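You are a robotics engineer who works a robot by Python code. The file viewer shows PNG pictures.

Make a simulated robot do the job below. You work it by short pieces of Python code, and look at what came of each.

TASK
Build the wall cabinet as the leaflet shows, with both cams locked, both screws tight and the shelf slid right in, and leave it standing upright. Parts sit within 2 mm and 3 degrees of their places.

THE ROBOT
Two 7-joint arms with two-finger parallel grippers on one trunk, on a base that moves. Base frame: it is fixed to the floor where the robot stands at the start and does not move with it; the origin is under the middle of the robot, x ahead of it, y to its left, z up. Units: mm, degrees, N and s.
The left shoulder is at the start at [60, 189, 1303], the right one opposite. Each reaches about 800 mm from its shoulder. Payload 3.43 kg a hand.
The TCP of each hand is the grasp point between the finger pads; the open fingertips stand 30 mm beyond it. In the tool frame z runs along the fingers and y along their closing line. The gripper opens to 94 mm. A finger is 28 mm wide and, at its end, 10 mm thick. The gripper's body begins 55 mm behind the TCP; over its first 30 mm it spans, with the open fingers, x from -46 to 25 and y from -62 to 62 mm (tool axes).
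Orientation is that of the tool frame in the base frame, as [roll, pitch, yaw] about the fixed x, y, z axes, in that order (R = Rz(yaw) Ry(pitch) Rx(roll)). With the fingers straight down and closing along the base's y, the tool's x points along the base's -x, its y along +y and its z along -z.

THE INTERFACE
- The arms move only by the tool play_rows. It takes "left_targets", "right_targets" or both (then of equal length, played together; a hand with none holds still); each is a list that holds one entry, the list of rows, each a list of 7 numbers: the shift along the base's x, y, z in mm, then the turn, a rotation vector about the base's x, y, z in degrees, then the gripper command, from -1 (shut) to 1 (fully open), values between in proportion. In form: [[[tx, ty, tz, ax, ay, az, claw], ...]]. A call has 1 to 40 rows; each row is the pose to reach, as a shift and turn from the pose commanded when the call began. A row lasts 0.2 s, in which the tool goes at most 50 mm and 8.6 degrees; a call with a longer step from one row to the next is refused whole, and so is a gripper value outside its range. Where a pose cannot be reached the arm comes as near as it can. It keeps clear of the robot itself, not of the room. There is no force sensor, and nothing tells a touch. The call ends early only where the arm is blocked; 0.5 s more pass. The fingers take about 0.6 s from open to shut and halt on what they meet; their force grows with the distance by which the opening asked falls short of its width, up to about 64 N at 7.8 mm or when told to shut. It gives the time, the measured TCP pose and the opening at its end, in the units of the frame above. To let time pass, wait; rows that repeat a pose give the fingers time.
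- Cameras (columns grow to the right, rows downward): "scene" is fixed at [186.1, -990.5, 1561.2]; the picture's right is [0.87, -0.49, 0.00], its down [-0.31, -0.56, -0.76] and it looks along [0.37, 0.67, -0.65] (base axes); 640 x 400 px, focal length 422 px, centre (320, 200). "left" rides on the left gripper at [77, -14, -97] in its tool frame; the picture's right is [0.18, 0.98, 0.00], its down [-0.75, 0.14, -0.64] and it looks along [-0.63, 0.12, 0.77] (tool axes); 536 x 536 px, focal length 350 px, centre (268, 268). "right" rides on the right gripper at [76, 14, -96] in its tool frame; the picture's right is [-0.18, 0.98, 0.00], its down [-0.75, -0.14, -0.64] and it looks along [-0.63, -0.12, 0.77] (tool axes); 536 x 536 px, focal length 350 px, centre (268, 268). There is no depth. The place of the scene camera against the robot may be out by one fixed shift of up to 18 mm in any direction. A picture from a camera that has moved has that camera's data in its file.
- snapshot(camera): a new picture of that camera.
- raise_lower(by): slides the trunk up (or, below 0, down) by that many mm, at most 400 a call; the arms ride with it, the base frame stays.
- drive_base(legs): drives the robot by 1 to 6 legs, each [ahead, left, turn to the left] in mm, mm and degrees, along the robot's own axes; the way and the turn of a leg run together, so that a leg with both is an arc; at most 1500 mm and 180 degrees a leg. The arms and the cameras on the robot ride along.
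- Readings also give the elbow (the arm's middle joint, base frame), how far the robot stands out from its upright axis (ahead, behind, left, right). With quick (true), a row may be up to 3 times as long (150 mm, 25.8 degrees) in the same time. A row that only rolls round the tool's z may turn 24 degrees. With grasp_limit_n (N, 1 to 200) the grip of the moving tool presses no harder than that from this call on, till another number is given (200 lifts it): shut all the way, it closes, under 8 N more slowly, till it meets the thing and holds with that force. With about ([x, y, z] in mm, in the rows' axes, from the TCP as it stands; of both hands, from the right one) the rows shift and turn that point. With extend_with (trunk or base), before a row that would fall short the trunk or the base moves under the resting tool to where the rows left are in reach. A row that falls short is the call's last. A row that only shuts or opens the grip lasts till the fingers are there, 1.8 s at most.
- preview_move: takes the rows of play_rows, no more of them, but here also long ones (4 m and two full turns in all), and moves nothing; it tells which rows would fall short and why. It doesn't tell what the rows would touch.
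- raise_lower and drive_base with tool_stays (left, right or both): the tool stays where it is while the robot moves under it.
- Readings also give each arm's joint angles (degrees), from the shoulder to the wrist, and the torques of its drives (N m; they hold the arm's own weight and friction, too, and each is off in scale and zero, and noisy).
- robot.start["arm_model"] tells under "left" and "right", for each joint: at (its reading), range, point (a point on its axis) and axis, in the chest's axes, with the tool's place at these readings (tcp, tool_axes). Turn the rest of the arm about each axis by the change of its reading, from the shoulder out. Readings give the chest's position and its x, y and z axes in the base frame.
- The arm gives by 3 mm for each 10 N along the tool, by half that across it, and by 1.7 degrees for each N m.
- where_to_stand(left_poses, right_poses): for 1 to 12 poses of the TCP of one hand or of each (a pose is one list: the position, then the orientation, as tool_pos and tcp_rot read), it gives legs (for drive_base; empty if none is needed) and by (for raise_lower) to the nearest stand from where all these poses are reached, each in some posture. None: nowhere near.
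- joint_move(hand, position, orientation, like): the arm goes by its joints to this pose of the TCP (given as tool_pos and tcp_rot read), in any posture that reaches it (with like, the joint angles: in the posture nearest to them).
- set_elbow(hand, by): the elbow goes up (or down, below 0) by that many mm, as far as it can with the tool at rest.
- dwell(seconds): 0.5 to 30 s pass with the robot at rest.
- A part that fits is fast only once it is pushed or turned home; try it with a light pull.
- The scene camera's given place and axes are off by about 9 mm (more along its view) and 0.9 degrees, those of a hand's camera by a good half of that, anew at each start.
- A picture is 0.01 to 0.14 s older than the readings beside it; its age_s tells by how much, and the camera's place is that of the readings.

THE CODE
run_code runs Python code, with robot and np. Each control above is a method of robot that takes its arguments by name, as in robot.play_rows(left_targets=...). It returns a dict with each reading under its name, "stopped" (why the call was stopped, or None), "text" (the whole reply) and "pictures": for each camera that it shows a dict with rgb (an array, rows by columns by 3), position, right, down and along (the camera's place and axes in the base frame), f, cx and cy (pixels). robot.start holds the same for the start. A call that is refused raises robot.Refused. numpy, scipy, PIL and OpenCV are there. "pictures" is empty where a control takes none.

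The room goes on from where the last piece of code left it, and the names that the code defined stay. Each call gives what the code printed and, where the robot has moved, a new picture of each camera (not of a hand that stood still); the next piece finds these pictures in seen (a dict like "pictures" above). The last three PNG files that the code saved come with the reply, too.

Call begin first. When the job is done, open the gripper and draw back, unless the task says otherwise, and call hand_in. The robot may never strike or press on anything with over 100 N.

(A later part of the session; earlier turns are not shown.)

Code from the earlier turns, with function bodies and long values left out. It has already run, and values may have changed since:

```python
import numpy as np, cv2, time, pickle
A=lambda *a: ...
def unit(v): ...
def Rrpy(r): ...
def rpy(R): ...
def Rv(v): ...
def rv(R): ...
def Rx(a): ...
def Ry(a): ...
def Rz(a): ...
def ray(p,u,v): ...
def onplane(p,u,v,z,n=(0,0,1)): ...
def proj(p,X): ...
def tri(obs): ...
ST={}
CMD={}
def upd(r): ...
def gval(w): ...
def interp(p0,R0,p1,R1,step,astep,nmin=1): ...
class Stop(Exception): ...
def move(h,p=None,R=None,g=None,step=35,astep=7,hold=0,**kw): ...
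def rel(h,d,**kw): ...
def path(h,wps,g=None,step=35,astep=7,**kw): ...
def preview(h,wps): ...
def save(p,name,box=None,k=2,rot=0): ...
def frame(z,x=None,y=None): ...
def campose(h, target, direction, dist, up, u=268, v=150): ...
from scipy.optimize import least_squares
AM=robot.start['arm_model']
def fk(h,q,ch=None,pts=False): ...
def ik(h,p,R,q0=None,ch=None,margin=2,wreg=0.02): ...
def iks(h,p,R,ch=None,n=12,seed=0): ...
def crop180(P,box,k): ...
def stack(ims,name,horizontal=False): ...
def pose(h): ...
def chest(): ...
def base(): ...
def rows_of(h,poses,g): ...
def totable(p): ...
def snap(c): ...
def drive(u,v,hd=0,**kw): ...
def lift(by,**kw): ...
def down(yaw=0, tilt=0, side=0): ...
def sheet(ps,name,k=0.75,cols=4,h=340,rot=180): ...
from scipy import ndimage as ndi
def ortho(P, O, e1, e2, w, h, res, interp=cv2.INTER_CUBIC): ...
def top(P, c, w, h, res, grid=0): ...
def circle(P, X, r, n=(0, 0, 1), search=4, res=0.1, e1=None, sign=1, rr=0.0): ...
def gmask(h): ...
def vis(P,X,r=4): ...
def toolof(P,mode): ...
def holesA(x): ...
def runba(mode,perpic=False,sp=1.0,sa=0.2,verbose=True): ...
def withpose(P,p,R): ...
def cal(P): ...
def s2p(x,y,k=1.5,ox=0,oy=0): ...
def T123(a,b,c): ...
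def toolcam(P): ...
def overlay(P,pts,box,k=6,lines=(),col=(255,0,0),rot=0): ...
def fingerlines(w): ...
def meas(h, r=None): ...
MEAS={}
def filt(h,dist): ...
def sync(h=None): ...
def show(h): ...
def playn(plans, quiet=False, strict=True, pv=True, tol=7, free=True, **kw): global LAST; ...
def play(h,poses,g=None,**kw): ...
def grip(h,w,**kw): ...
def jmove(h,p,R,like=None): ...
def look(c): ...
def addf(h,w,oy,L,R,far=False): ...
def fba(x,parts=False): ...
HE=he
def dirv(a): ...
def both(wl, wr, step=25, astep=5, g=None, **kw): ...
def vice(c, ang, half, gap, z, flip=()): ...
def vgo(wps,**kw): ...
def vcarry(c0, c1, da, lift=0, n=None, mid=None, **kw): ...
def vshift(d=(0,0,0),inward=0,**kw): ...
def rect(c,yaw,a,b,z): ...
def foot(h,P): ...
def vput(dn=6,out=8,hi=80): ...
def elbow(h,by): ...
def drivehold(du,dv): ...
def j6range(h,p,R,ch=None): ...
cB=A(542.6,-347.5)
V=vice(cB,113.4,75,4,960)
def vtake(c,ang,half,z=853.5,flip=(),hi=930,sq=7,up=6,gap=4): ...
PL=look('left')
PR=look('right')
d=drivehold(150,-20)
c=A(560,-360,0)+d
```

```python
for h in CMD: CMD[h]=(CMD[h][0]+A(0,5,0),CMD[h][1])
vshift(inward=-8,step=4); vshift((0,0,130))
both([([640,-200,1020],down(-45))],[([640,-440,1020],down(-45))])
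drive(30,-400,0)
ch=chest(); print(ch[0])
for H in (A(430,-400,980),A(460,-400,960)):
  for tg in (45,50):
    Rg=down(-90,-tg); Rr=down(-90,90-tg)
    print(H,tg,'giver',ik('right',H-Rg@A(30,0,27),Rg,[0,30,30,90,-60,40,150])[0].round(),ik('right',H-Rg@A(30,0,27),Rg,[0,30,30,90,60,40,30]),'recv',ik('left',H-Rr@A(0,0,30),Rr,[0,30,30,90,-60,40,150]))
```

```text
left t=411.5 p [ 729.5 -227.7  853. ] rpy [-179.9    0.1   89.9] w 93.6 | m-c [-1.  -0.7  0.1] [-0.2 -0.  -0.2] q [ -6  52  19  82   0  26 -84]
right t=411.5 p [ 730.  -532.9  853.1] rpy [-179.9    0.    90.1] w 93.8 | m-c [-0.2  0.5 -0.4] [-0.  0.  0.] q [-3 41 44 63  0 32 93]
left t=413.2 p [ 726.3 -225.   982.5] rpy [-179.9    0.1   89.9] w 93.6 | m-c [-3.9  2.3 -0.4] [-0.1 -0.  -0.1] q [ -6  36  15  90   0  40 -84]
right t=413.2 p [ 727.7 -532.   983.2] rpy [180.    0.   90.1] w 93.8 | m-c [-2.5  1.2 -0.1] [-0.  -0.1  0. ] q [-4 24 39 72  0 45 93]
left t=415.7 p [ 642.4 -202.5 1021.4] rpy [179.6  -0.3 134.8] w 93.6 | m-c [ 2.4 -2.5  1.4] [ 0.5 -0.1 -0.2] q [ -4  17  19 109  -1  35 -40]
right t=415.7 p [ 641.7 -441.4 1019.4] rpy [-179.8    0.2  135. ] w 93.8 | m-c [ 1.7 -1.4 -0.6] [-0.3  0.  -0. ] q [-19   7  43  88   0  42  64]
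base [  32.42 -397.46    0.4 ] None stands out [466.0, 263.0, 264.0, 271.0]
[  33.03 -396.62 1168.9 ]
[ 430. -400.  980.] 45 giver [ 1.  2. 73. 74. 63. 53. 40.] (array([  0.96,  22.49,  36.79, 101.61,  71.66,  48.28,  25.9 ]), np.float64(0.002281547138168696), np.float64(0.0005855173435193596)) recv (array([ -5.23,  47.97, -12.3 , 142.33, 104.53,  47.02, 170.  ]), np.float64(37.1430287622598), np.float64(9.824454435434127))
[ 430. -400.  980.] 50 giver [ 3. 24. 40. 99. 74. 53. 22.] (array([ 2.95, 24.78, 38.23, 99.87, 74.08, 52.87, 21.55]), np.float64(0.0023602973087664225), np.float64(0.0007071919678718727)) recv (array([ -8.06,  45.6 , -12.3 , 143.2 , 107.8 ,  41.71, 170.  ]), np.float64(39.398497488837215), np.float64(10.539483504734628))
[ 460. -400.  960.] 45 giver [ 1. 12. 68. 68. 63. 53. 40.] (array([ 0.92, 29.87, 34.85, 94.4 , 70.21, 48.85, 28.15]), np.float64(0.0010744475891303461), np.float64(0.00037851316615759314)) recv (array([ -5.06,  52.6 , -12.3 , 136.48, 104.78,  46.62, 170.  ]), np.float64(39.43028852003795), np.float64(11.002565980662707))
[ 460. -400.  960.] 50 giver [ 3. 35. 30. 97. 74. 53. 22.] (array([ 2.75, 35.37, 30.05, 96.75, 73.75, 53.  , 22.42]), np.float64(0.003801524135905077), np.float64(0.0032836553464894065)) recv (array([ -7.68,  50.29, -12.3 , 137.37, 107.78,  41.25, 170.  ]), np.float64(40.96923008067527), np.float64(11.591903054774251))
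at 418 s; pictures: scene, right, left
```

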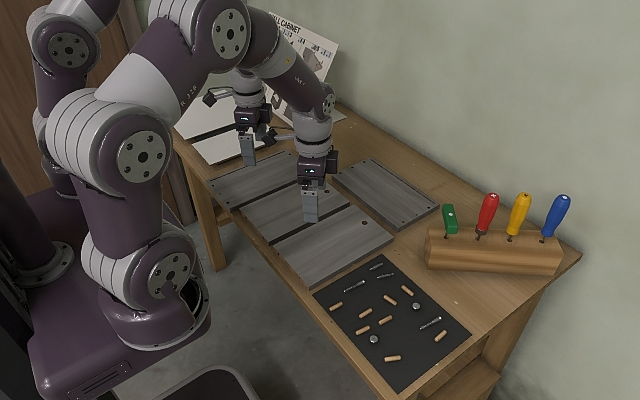

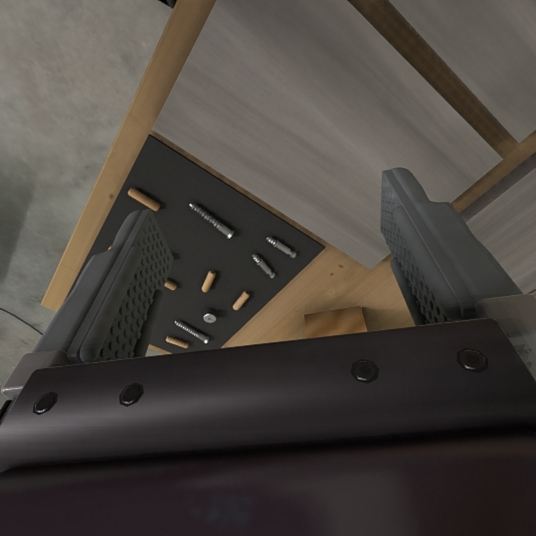

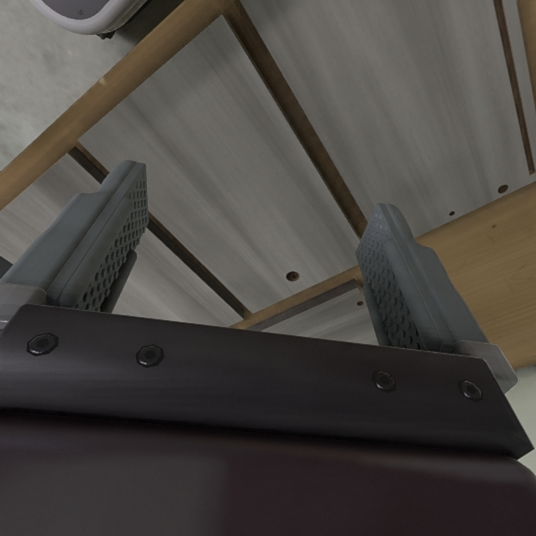

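```python
move('left',[430,-200,1020],down(0))
move('right',[440,-670,1020],down(0)); M1=look('right')
def dowels(P,c,w,h,res=0.25,z=826.0):
    im=top(P,A(c[0],c[1],z),w,h,res).astype(np.float32)
    m=((im[...,0]-im[...,2])>22)&(im[...,0]>70)
    lab,n=ndi.label(m); out=[]
    for i in range(1,n+1):
        yy,xx=np.nonzero(lab==i); a=len(yy)*res*res
        if not 170<a<400: continue
        pts=np.stack([c[0]-(yy-(im.shape[0]-1)/2)*res,c[1]-(xx-(im.shape[1]-1)/2)*res],1); mu=pts.mean(0)
        e=np.linalg.eigh(np.cov((pts-mu).T))[1][:,1]
        if e[0]<0: e=-e
        s=(pts-mu)@e; t=(pts-mu)@A(-e[1],e[0])
        mid=np.abs(s)<10; k=np.polyfit(s[mid],t[mid],1)[0]
        ang=np.degrees(np.arctan2(e[1],e[0]))
        out.append((mu,ang,np.ptp(s),np.ptp(t)))
    return out
for d in dowels(M1,(480,-675),250,190): print(d)
stack([top(M1,A(480,-675,826),290,230,0.3,20)],'a.png')
grip('right',0); move('right',[478,-740,900]); move('right',[478,-740,857],step=12)
for z in (854,852,850,848):
    move('right',[478,-740,z],free=False,quiet=True,tol=12); P=snap('right'); print(z,toolof(P,'avg')[0].round(1),ST['right_joint torques'])
move('right',[478,-740,920])
```

```text
left t=420.0 p [ 430.1 -199.  1020. ] rpy [179.9  -0.1 179.9] w 93.6 | m-c [0.1 1.  0. ] [ 0.1  0.1 -0.1] q [  1  15  20 111   0  33  -1]
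right t=421.8 p [ 438.3 -672.7 1020.9] rpy [179.7  -0.1 179.8] w 93.8 | m-c [-1.7 -2.7  0.9] [ 0.3  0.1 -0.2] q [ 15   4  43  92   0  40 -14]
(array([ 543.73, -658.68]), np.float64(-85.64149722540087), np.float64(31.558610350995618), np.float64(10.123074313738645))
(array([ 517.34, -774.42]), np.float64(2.5970588692264855), np.float64(33.49957583309464), np.float64(9.263155152111985))
(array([ 497.07, -654.8 ]), np.float64(-77.87793172655734), np.float64(31.481816912475487), np.float64(9.455906739091885))
(array([ 456.15, -684.25]), np.float64(-6.345305774678789), np.float64(32.27367497148453), np.float64(8.668564274814814))
(array([ 434.88, -648.19]), np.float64(-1.5684679848494083), np.float64(31.583998185226875), np.float64(8.517343938597925))
(array([ 410.15, -753.2 ]), np.float64(-28.113196987178004), np.float64(32.13325388349224), np.float64(8.439586108890825))
(array([ 404.32, -674.81]), np.float64(-8.28436709881659), np.float64(31.396950354266757), np.float64(8.411303683113983))
(array([ 398.28, -599.  ]), np.float64(-3.994046724204056), np.float64(27.404581457402713), np.float64(8.398487276216219))
right t=424.3 p [ 479.5 -740.7  899.5] rpy [179.8  -0.2 180. ] w 0.0 | m-c [ 1.5 -0.7 -0.5] [-0.   0.1  0.1] q [ 22  30  44  74   0  32 -22]
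right t=425.5 p [ 478.5 -739.4  856.9] rpy [179.9  -0.1 179.9] w 0.0 | m-c [ 0.5  0.6 -0.1] [-0.1 -0.1 -0.1] q [ 22  36  45  70   0  28 -22]
854 [ 477.4 -739.7  853.8] [0.37, -13.47, -6.55, -4.31, 0.04, -0.04, 0.02]
852 [ 477.6 -739.8  852.9] [1.06, -12.13, -6.13, -4.17, 0.03, -0.03, -0.05]
850 [ 477.6 -739.7  852.9] [-0.02, -10.07, -5.09, -3.86, 0.06, -0.28, 0.01]
848 [ 477.2 -739.8  853.1] [-0.34, -8.19, -4.28, -3.22, 0.1, -0.45, 0.06]
right t=428.7 p [ 476.  -739.3  919.1] rpy [180.   -0.2 179.9] w 0.0 | m-c [-2.   0.7 -0.9] [-0.1  0.1 -0. ] q [ 22  27  44  76   0  34 -22]
at 429 s; pictures: scene, right, left, a.png
```

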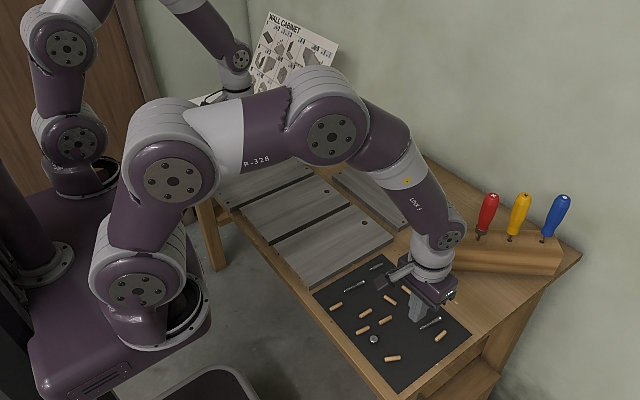

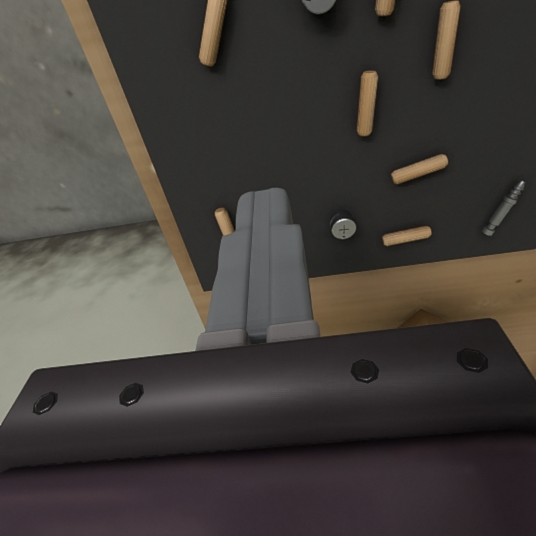

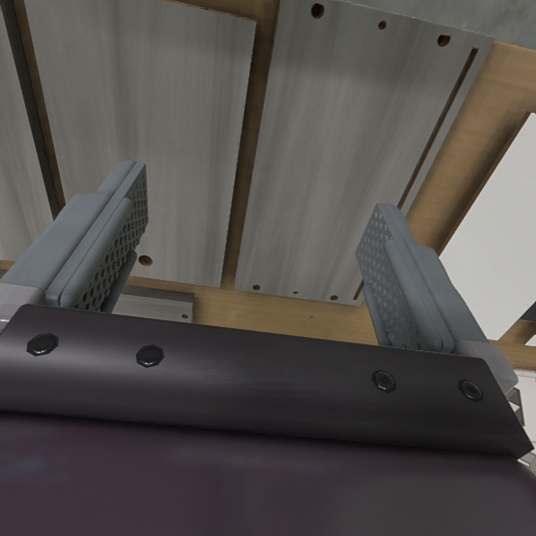

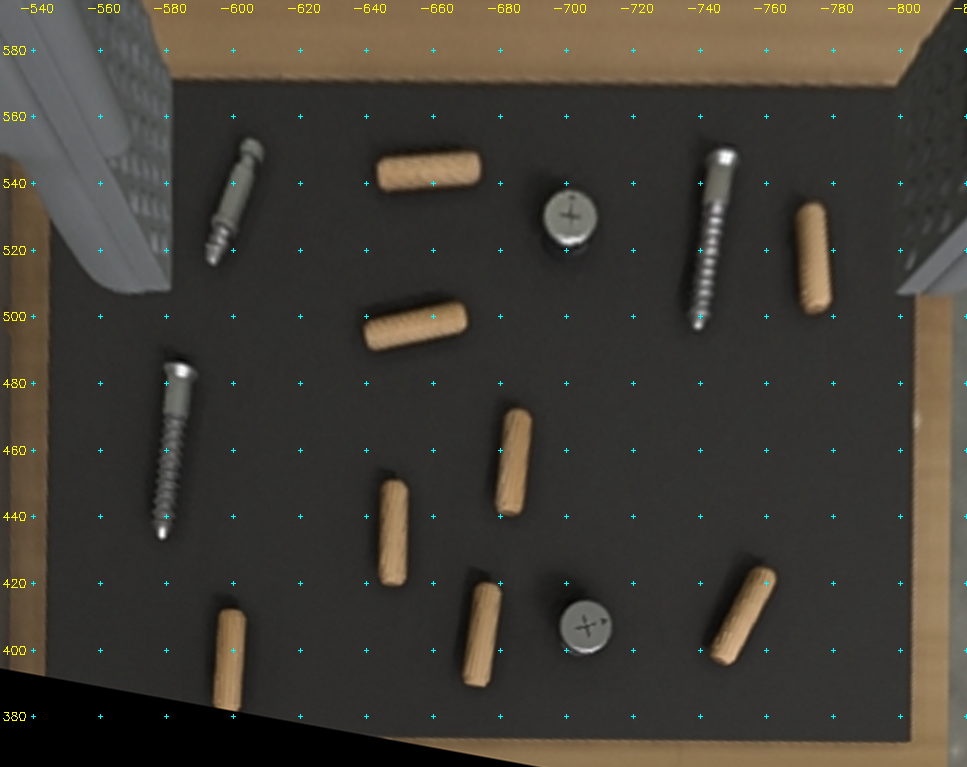

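```python
ZM=822.8
def settle(h,p=None,R=None,tol=0.6,n=3,**kw):
    # go to p and correct by the averaged readings
    p=CMD[h][0] if p is None else A(p); R=CMD[h][1] if R is None else R
    for i in range(n):
        move(h,p,R,quiet=True,free=False,**kw); P=snap(h); MEAS[h]=toolof(P,'avg'); filt(h,60 if i==0 else 5)
        if np.linalg.norm(CMD[h][0]-p)<tol: break
    return cal(P)
def est(P):
    # picture with the filtered pose
    h=P['cam']; p,R=toolof(P,'avg'); c,Rc=CMD[h]
    return withpose(P,(p+c)/2,Rv(rv(R@Rc.T)/2)@Rc)
def pick_dowel(c,ang,off=17):
    h='right'; grip(h,24); R=down(ang)
    move(h,A(c[0],c[1],915)+dirv(ang)*off,R,quiet=True)
    P=est(settle(h,A(c[0],c[1],872)+dirv(ang)*off,R))
    ds=dowels(P,c,56,56,0.1,ZM+4); ds=[d for d in ds if np.linalg.norm(d[0]-A(c))<6]; print(ds)
    mu,a,L,W=ds[0]
    a=a+180*round((ang-a)/180)
    tgt=A(mu[0],mu[1],ZM+31.2)+dirv(a)*off
    settle(h,tgt+A(0,0,4),down(a),step=8); move(h,tgt,quiet=True,free=False,step=2)
    w=grip(h,0,grasp_limit_n=25); P1=look(h); print('width',w,P1['est'][0]-tgt)
    rel(h,[0,0,20],step=7,quiet=True); rel(h,[0,0,60],quiet=True)
    P2=look(h); print('width',ST['right_grip_width']); return P,P1,P2
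def cyl(P,a,b,r):
    a=A(a); b=A(b); d=unit(b-a); L=[]
    s=unit(np.cross(d,a-P['position'])); L+=[[a+s*r,b+s*r],[a-s*r,b-s*r]]
    t=np.cross(d,s)
    L+=[[e+r*(s*np.cos(k)+t*np.sin(k)) for k in np.linspace(0,2*np.pi,25)] for e in (a,b)]
    return L
P0,P1,P2=pick_dowel((434.9,-648.2),-1.6)
Q=toolcam(P2)
stack([overlay(toolcam(P),[],(220,120,320,220),7,cyl(Q,(2,0,27.2),(32,0,27.2),4)) for P in (P1,P2)],'a.png',True)
```

```text
[(array([ 434.31, -647.8 ]), np.float64(-1.6267281665299897), np.float64(32.74927476441812), np.float64(8.308010121482798))]
width 6.1 [0.1  0.36 0.53]
width 6.1
at 437 s; pictures: scene, right, a.png
```

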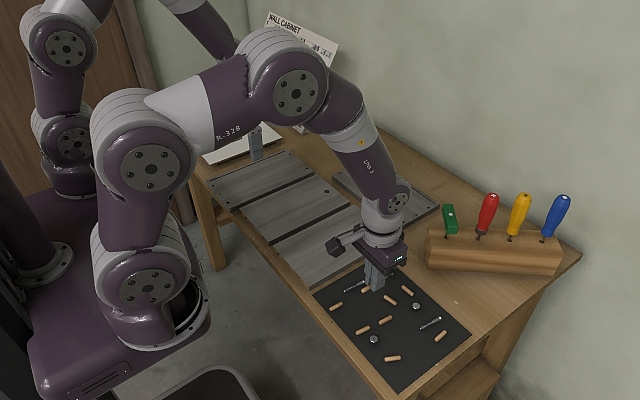

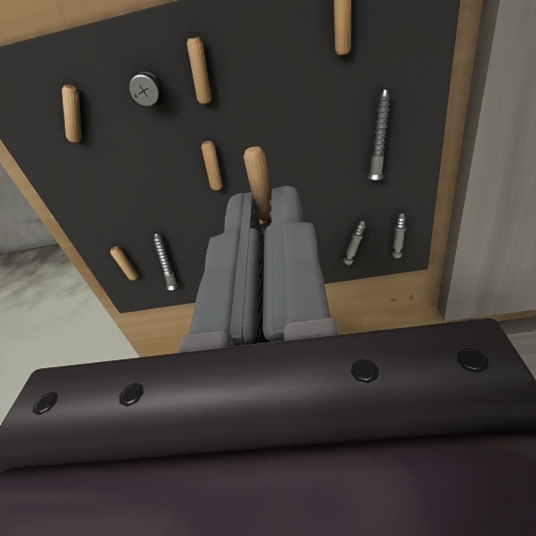

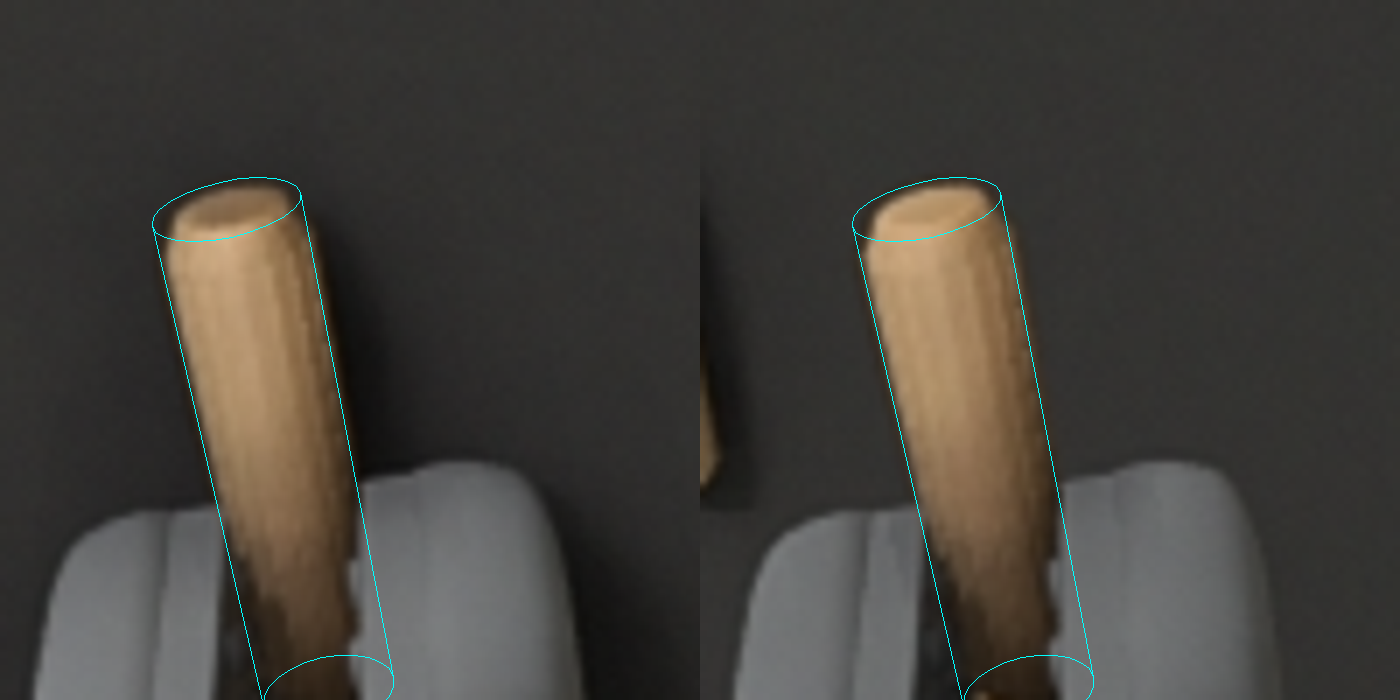

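```python
def hposes(H,fw=15):
    F=Ry(-fw); return F@down(-90,-45),F@down(-90,45)
def ho_prepare(ax=27.0,gap=3,z=990,ahead=420,back=40,wopen=26):
    global HO
    b=base(); H=A(b[0]+ahead,b[1],z); Rg,Rr=hposes(H)
    pg=H-Rg@A(14+gap,0,ax); pr=H-Rr@A(0,0,30)
    HO=dict(H=H,Rg=Rg,Rr=Rr,pg=pg,pr=pr)
    move('left',pr-Rr[:,2]*back+A(0,60,0),down(-90,20),g=gval(wopen),quiet=True); move('left',pr-Rr[:,2]*back,Rr,quiet=True)
    path('right',[(A(CMD['right'][0][0],CMD['right'][0][1],z+10),None),(pg+A(0,-70,0),down(-90,-15)),(pg,Rg)],quiet=True)
    settle('right',pg,Rg); settle('left',pr-Rr[:,2]*back,Rr); show('left'); show('right')
ho_prepare()
PL=est(look('left')); PR=est(look('right'))
def gpt(X,h='right'): p,R=CMD[h]; return p+R@A(X)
stack([overlay(PL,[],(200,100,340,240),5,cyl(PL,gpt((2,0,27.2)),gpt((32,0,27.2)),4)),overlay(PR,[],(190,60,330,200),5,[[gpt(X,'left') for X in L] for L in fingerlines(26)])],'a.png',True)
```

```text
left t=448.3 p [ 440.2 -348.8 1037.5] rpy [159.5  43.4  75.6] w 25.7 | m-c [ 0.4 -0.5 -0.2] [-0.2  0.1 -0. ] q [   0    4   47  102   77   47 -162]
right t=448.3 p [ 450.4 -428.4  996.2] rpy [159.2 -43.4 104.5] w 6.1 | m-c [-0.1  0.1 -0.4] [ 0.2  0.  -0. ] q [-1  1 65 86 80 46 17]
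at 448 s; pictures: scene, right, left, a.png
```

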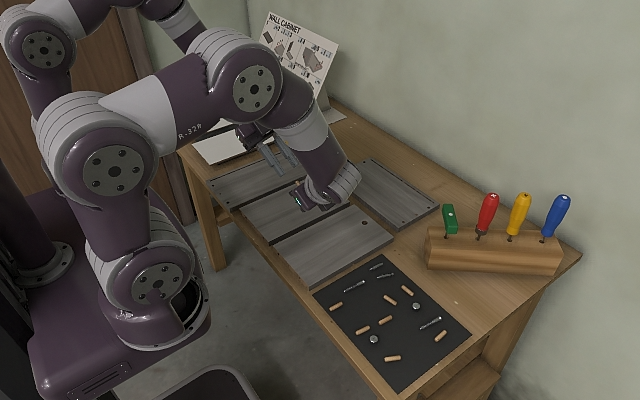

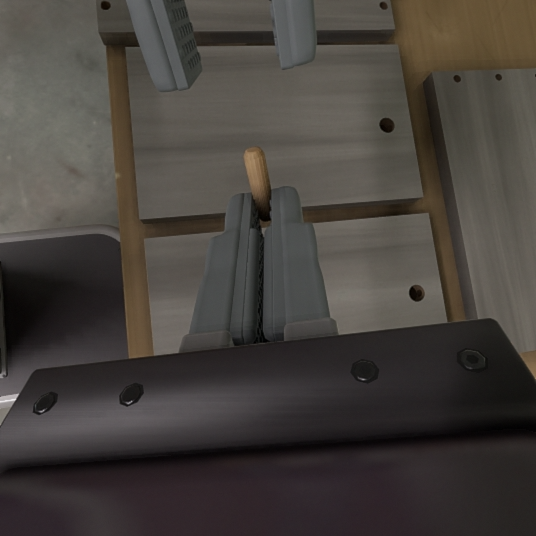

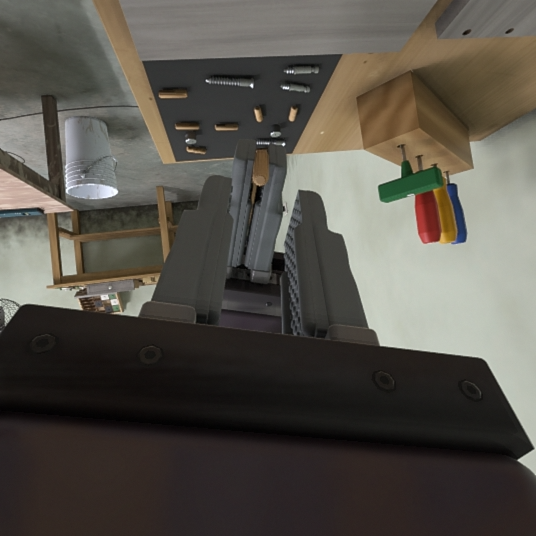

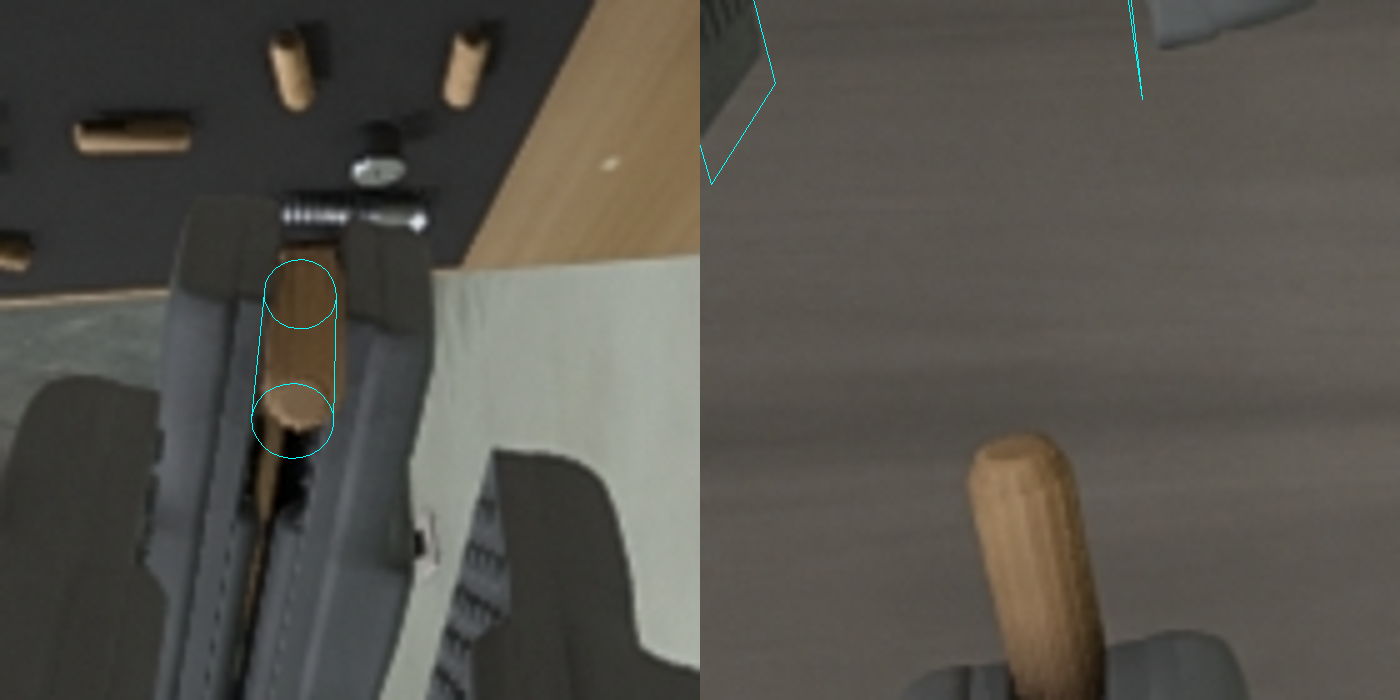

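```python
Rr=HO['Rr']
move('left',HO['pr']+Rr@A(0,0.7,-6),step=12,quiet=True,free=False); settle('left',HO['pr']+Rr@A(0,0.7,0),step=3)
PL=est(look('left')); PR=est(look('right'))
stack([overlay(PL,[],(200,130,340,270),5,cyl(PL,gpt((2,0,27.2)),gpt((32,0,27.2)),4)),overlay(PR,[],(190,100,330,240),5,[[gpt(X,'left') for X in L] for L in fingerlines(26+1.7)])],'a.png',True)
```

```text
at 451 s; pictures: scene, left, a.png
```

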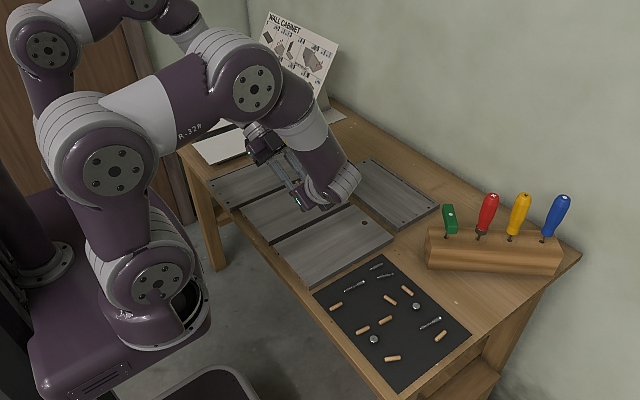

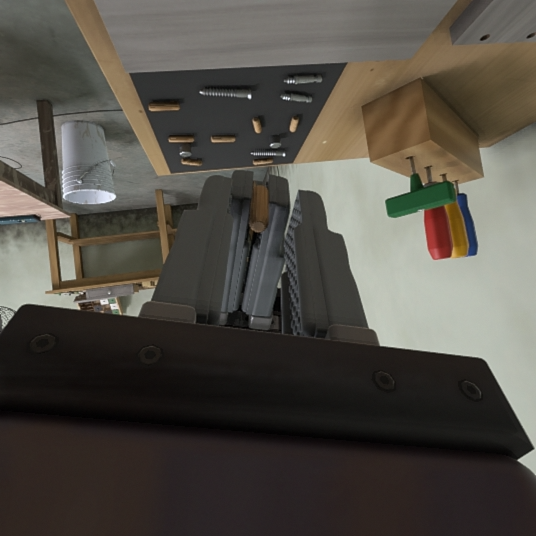

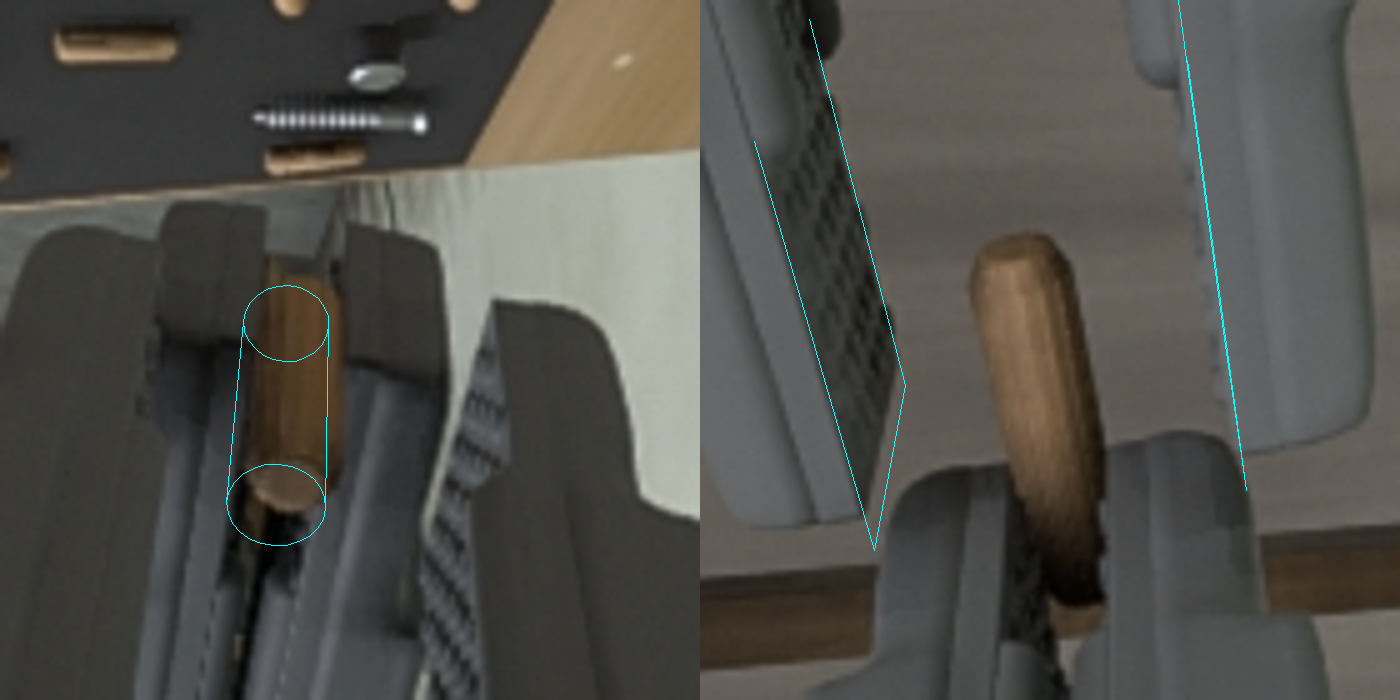

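```python
def ho_finish(dz=2.5,dy=0.3,force=45):
    Rr=HO['Rr']; Rg=HO['Rg']
    rel('left',Rr@A(0,dy,dz),step=3,quiet=True,free=False)
    w=grip('left',0,grasp_limit_n=force); print('left width',w)
    grip('right',40); print('left width after',ST['left_grip_width'])
    rel('right',-Rg[:,2]*22,step=12,quiet=True); grip('right',94)
def ho_view():
    Rr=HO['Rr']
    move('left',None,Rr@Rz(90),quiet=True,astep=8); settle('left'); 
    return est(look('left')),est(look('right'))
ho_finish()
print(ST['left_joint angles'])
preview('left',[(None,HO['Rr']@Rz(90))]); preview('left',[(None,HO['Rr']@Rz(-90))])
PL=look('left'); Q=toolcam(PL)
stack([overlay(Q,[],(215,130,315,230),7,cyl(Q,(0,0,15),(0,0,45),4))],'a.png')
```

```text
left width 6.3
left width after 6.3
[-4.7, 8.0, 50.3, 96.8, 83.8, 44.3, -165.9]
left hand would fall short: row 1 (row 1: joint 2, 3, 7 at its end (1 is at the shoulder); short by 2.0 mm and 59.0 degrees; another posture of the arm reaches the last pose; with extend_with the robot looks for a place from which the rows are in reach)
every row is in reach
at 454 s; pictures: scene, right, left, a.png
```

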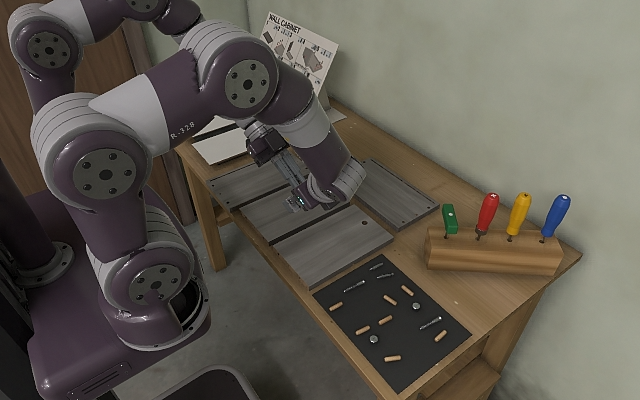

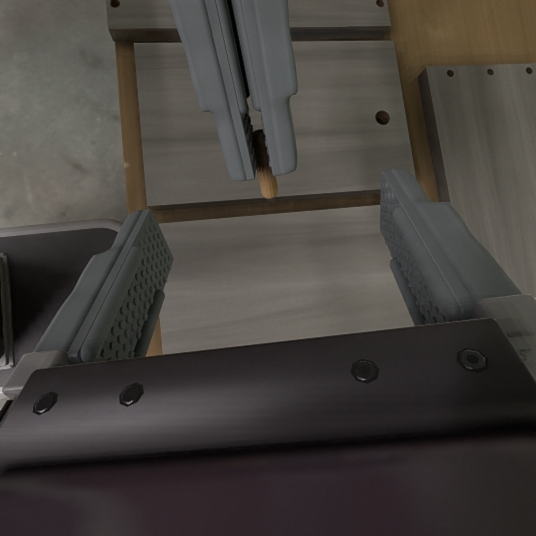

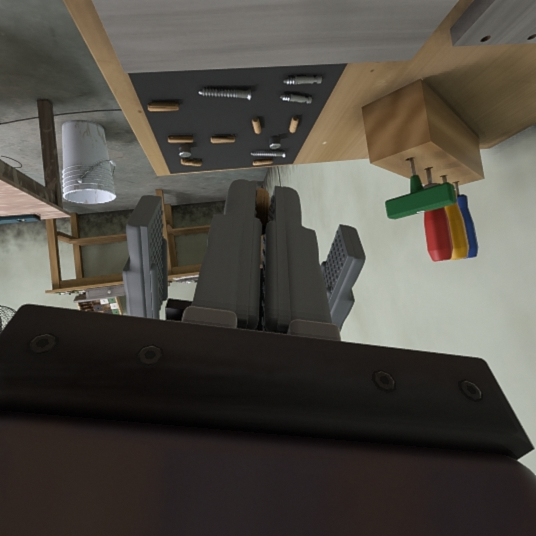

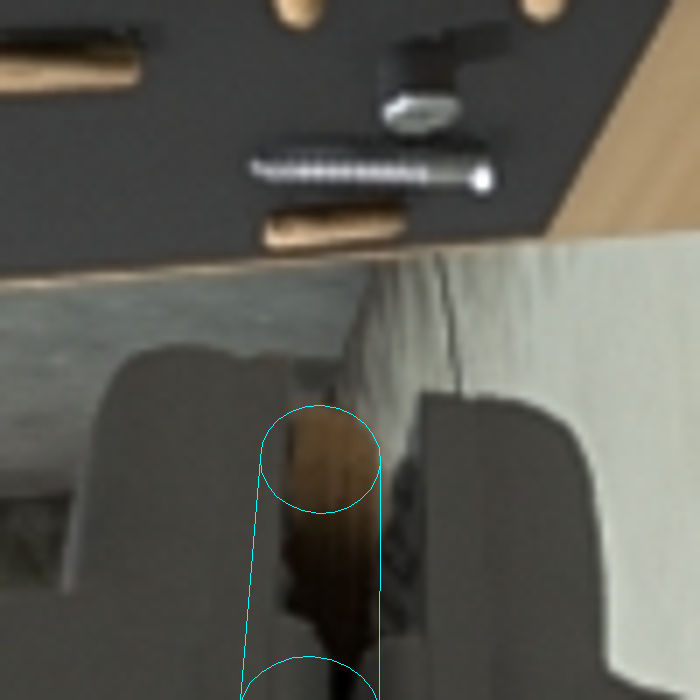

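```python
def ho_view():
    Rr=HO['Rr']
    move('left',None,Rr@Rz(-90),quiet=True,astep=8); settle('left'); 
    return est(look('left')),est(look('right'))
def sideview(PR,h='left',c=(0,0,35),w=50,hh=50,res=0.08,y=0,marks=()):
    p,R=CMD[h]; im=ortho(PR,p+R@A(c[0],y,c[2]),R[:,0],R[:,2],w,hh,res).copy(); H,W=im.shape[:2]
    f=lambda x,z:(int(round((x-c[0])/res+(W-1)/2)),int(round((z-c[2])/res+(H-1)/2)))
    for x in np.arange(np.ceil((c[0]-w/2)/5)*5,c[0]+w/2,5):
        cv2.putText(im,'%d'%x,(f(x,0)[0]-8,12),0,0.4,(255,255,0),1)
        for z in np.arange(np.ceil((c[2]-hh/2)/5)*5,c[2]+hh/2,5):
            cv2.drawMarker(im,f(x,z),(0,255,255),cv2.MARKER_CROSS,5,1); cv2.putText(im,'%d'%z,(2,f(x,z)[1]+4),0,0.4,(255,255,0),1)
    return im
PL,PR=ho_view()
p,R=CMD['left']; print('cam in left tool frame',R.T@(PR['position']-p))
stack([sideview(PR),sideview(PR,y=-13),sideview(PR,y=13)],'a.png',True)
```

```text
cam in left tool frame [ -12.38 -147.9   -34.97]
at 458 s; pictures: scene, left, a.png
```

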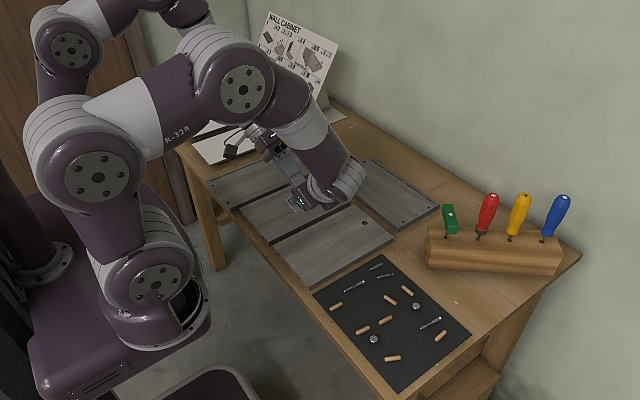

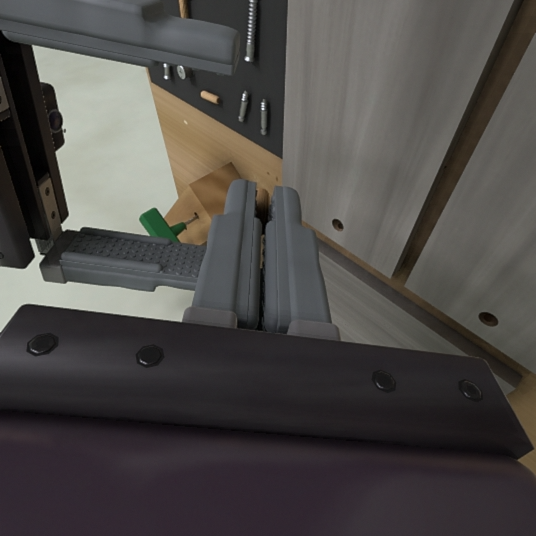

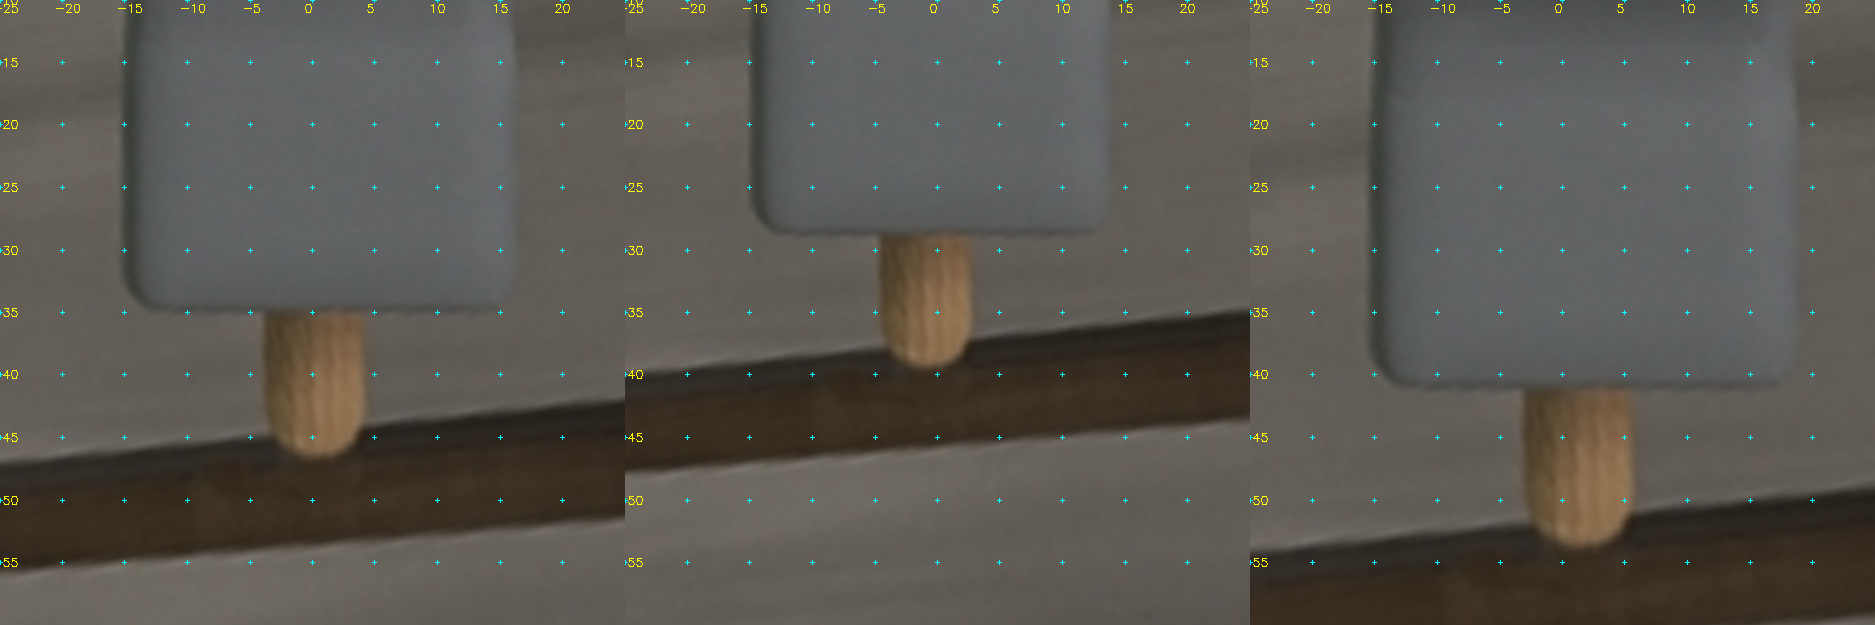

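```python
lib7 = r'''
def campose(h,target,direction,dist,up=(0,0,-1),u=268,v=150):
    t,Rc=HE[h]; d=unit([(u-268)/350,(v-268)/350,1])
    F1=frame(d,y=[0,1,0]); F2=frame(direction,y=-A(up))
    R=F2@F1.T@Rc.T; c=A(target)-unit(direction)*dist
    return c-R@t,R
def lookpose(h,target,R,dist,u=268,v=150):
    t,Rc=HE[h]; d=R@Rc@unit([(u-268)/350,(v-268)/350,1]); return A(target)-d*dist-R@t
def gmaskw(h,w):
    m=np.zeros((536,536),np.uint8); Q=toolcam({'cam':h,'cx':268,'cy':268,'f':349.9})
    for s in (1,-1):
        for (z0,z1,t) in ((0,31,12),(-55,4,20)):
            pts=np.array([[x,s*y,z] for x in (15,-15) for y in (w/2-2,w/2+t) for z in (z0,z1)])
            cv2.fillConvexPoly(m,cv2.convexHull(np.clip(proj(Q,pts),-2000,2000).astype(np.int32)),1)
    cv2.fillPoly(m,[np.array([(0,298),(500,348),(536,400),(536,536),(0,536)] if h=='left' else [(0,365),(500,312),(536,320),(536,536),(0,536)],np.int32)],1)
    return m
def visible(P,X,r):
    uv=proj(P,X); d=(A(X)-P['position'])@P['along']
    if d<10: return False
    k=r*350/d+1
    if not(k<uv[0]<535-k and k<uv[1]<535-k): return False
    if 'mask' not in P: P['mask']=gmaskw(P['cam'],P['w'][P['cam']])
    return not P['mask'][int(uv[1]-k):int(uv[1]+k)+1,int(uv[0]-k):int(uv[0]+k)+1].any()
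def locate(P,feats,search=4,sz=0.7,syaw=1.0,minsc=0.25,n=(0,0,1),verbose=True):
    # feats: [(X,r)] of a rigid thing; returns f(X)->X as this picture (with its pose) sees it
    obs=[]
    for X,r in feats:
        if visible(P,X,r):
            Y,sc,_=circle(P,X,r,n=n,search=search,res=0.07)
            if sc>minsc: obs.append((A(X),proj(P,Y),sc))
    if not obs: raise Stop('no feature')
    c=np.mean([o[0] for o in obs],0); n=unit(n)
    def T(x,X): return c+Rv(n*x[3])@(A(X)-c)+x[:3]
    def f(x): return np.r_[np.concatenate([(proj(P,T(x,o[0]))-o[1])/0.2 for o in obs]),(x[:3]@n)/sz,x[3]/syaw]
    s=least_squares(f,np.zeros(4)); x=s.x
    if verbose: print('locate n=%d'%len(obs),'shift',x[:3],'yaw %.2f'%x[3],'res px %.2f'%(np.abs(f(x)[:-2]).max()*0.2),'sc',[round(o[2],2) for o in obs])
    return lambda X: T(x,X)
def cabpt(F,x,y,z):
    # cabinet frame: origin midway between the bolt holes on the bottom's upper face, x to the back, y to the left
    return A(F[0],F[1],835.8)+Rz(F[2])@A(x,y,z)
def endholes(F,s,z=0,rm=2.5): return [(cabpt(F,a*45,s*127,z),4 if a else rm) for a in (-1,0,1)]
def refit(F,T):
    o=T(cabpt(F,0,0,0)); e=T(cabpt(F,100,0,0))-o; return A(o[0],o[1],np.degrees(np.arctan2(e[1],e[0])))
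'''
open('lib7.py','w').write(lib7); exec(lib7)
FA=A(492,-131,90)
tip=A(0.5,0,45.4)
move('left',CMD['left'][0]+A(0,70,20),quiet=True)
move('left',[400,-150,980],down(0))
move('right',CMD['right'][0]+A(0,-30,0),down(-20,0))
drive(-10,-300,0)
hole=cabpt(FA,45,127,0)
P=est(settle('left',hole+A(15,-20,70),down(0)))
T=locate(P,endholes(FA,1),search=5); FA=refit(FA,T); print(FA)
Rw=down(90,40); pw=lookpose('right',cabpt(FA,45,127,8),Rw,215); print(pw)
move('right',pw+A(0,-40,50),Rw); move('right',pw,Rw)
```

```text
left t=460.9 p [ 398.8 -149.1  981.2] rpy [-179.4   -0.2  179.9] w 6.3 | m-c [-1.2  0.9  1.2] [-0.6  0.2 -0.1] q [ 11  21  15 121   1  22 -12]
right t=464.4 p [ 445.6 -475.7 1010.7] rpy [-179.9    0.1  160. ] w 93.6 | m-c [-1.1 -1.7 -0.1] [-0.1 -0.1 -0. ] q [-17   4  50  84   0  42  38]
base [  -9.73 -299.8     0.5 ] None stands out [463.0, 256.0, 296.0, 269.0]
locate n=3 shift [-2.34  1.69  0.87] yaw -0.26 res px 0.51 sc [1.1, 0.98, 0.74]
[ 489.66 -129.88   89.74]
[ 363.42 -147.24  922.88]
right t=472.3 p [ 365.7 -189.1  971.7] rpy [179.8  40.1 -89.9] w 93.6 | m-c [ 2.3 -1.8 -1.2] [0.1 0.2 0.2] q [ -28   -2   86   57   66   39 -116]
right t=473.2 p [ 363.8 -147.2  926.5] rpy [179.9  40.8 -90. ] w 93.6 | m-c [0.4 0.  3.6] [0.8 0.1 0.1] q [ -33   12   85   47   74   35 -120]
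at 473 s; pictures: scene, right, left
```

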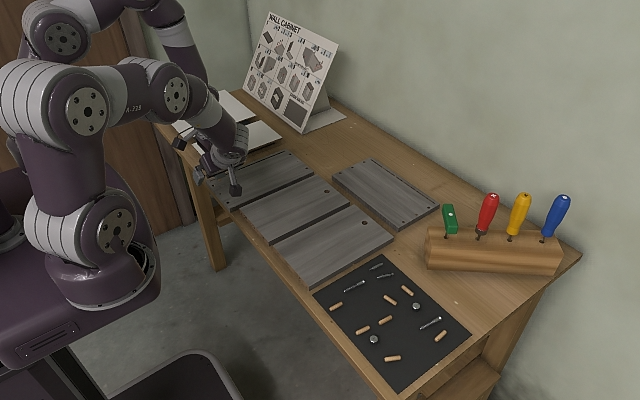

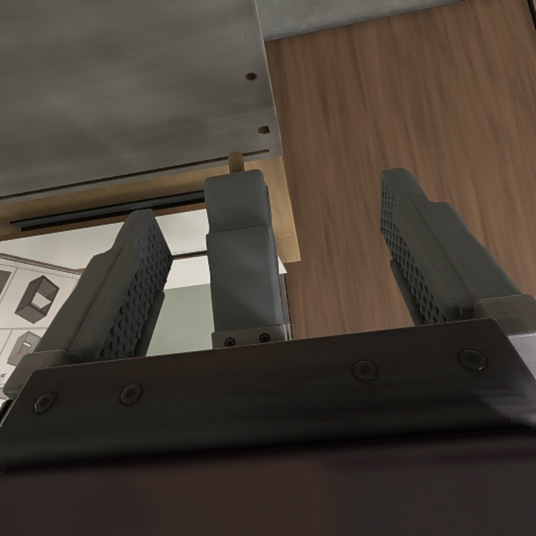

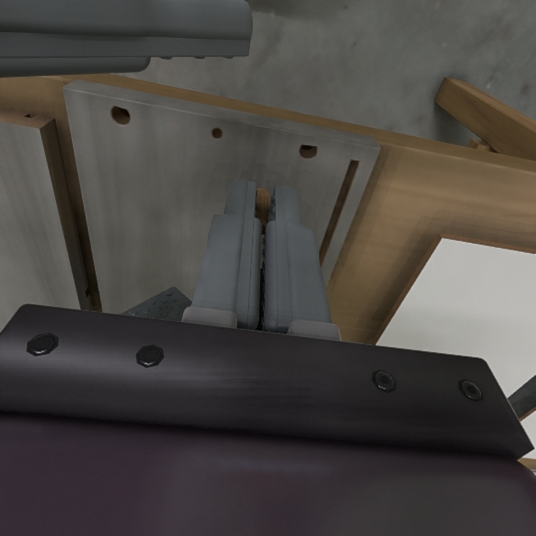

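```python
print(ST['left_joint torques'],ST['right_joint torques'],pose('left')[0]-CMD['left'][0])
Rw=down(90,40); pw=lookpose('right',cabpt(FA,45,127,8),Rw,300,v=170); print(pw)
move('right',CMD['right'][0]+A(0,-40,0),Rw); move('right',pw,Rw)
def align(h,tip,target,feats,hgt,R=None,tol=0.3,n=5,**kw):
    # bring the tool point 'tip' to hgt above target (as the hand's own camera sees feats)
    R=CMD[h][1] if R is None else R
    move(h,A(target)+A(0,0,hgt)-R@tip,R,quiet=True,step=10)
    for i in range(n):
        P=est(look(h)); T=locate(P,feats,**kw); p,Rm=P['est']
        e=T(target)+A(0,0,hgt)-(p+Rm@tip); print('  err',e)
        if np.linalg.norm(e[:2])<tol and abs(e[2])<1.0: break
        if i<n-1: rel(h,e*A(1,1,0.7),quiet=True,free=False)
    return P,T,e
hole=cabpt(FA,45,127,0)
P,T,e=align('left',tip,hole,endholes(FA,1)[:2],2.5,down(0))
PR=look('right'); uv=proj(PR,hole); save(PR,'a.png',(int(uv[0])-50,int(uv[1])-30,int(uv[0])+50,int(uv[1])+50),8,180)
```

```text
[-1.12, -11.43, -9.25, -2.42, 0.18, 0.17, 0.18] [-1.84, -10.01, -6.68, -6.27, 0.31, 0.47, -0.01] [-0.5   0.05 -2.74]
[ 355.4  -228.39  950.28]
right t=474.0 p [ 365.  -186.6  923.1] rpy [-179.7   39.6  -89.9] w 93.6 | m-c [ 1.4  0.7 -2.1] [-0.4 -0.2 -0.1] q [ -28    9   86   53   75   35 -127]
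right t=474.8 p [ 353.7 -229.3  951.8] rpy [-179.6   39.6  -89.9] w 93.6 | m-c [-1.7 -0.9  1.5] [-0.4 -0.3 -0.2] q [ -22   -2   88   63   72   38 -129]
locate n=2 shift [ 0.81 -0.39  0.93] yaw 0.26 res px 0.11 sc [0.9, 1.0]
  err [ 1.07 -0.7  -0.02]
locate n=2 shift [ 1.14 -0.36  1.1 ] yaw 0.26 res px 0.13 sc [0.88, 0.9]
  err [0.92 0.05 0.34]
locate n=2 shift [0.72 0.02 0.93] yaw 0.35 res px 0.11 sc [0.91, 0.94]
  err [-1.13  0.4   0.01]
locate n=2 shift [0.36 0.17 0.93] yaw 0.35 res px 0.11 sc [0.91, 0.9]
  err [-0.14  0.05  0.07]
at 478 s; pictures: scene, right, left, a.png
```

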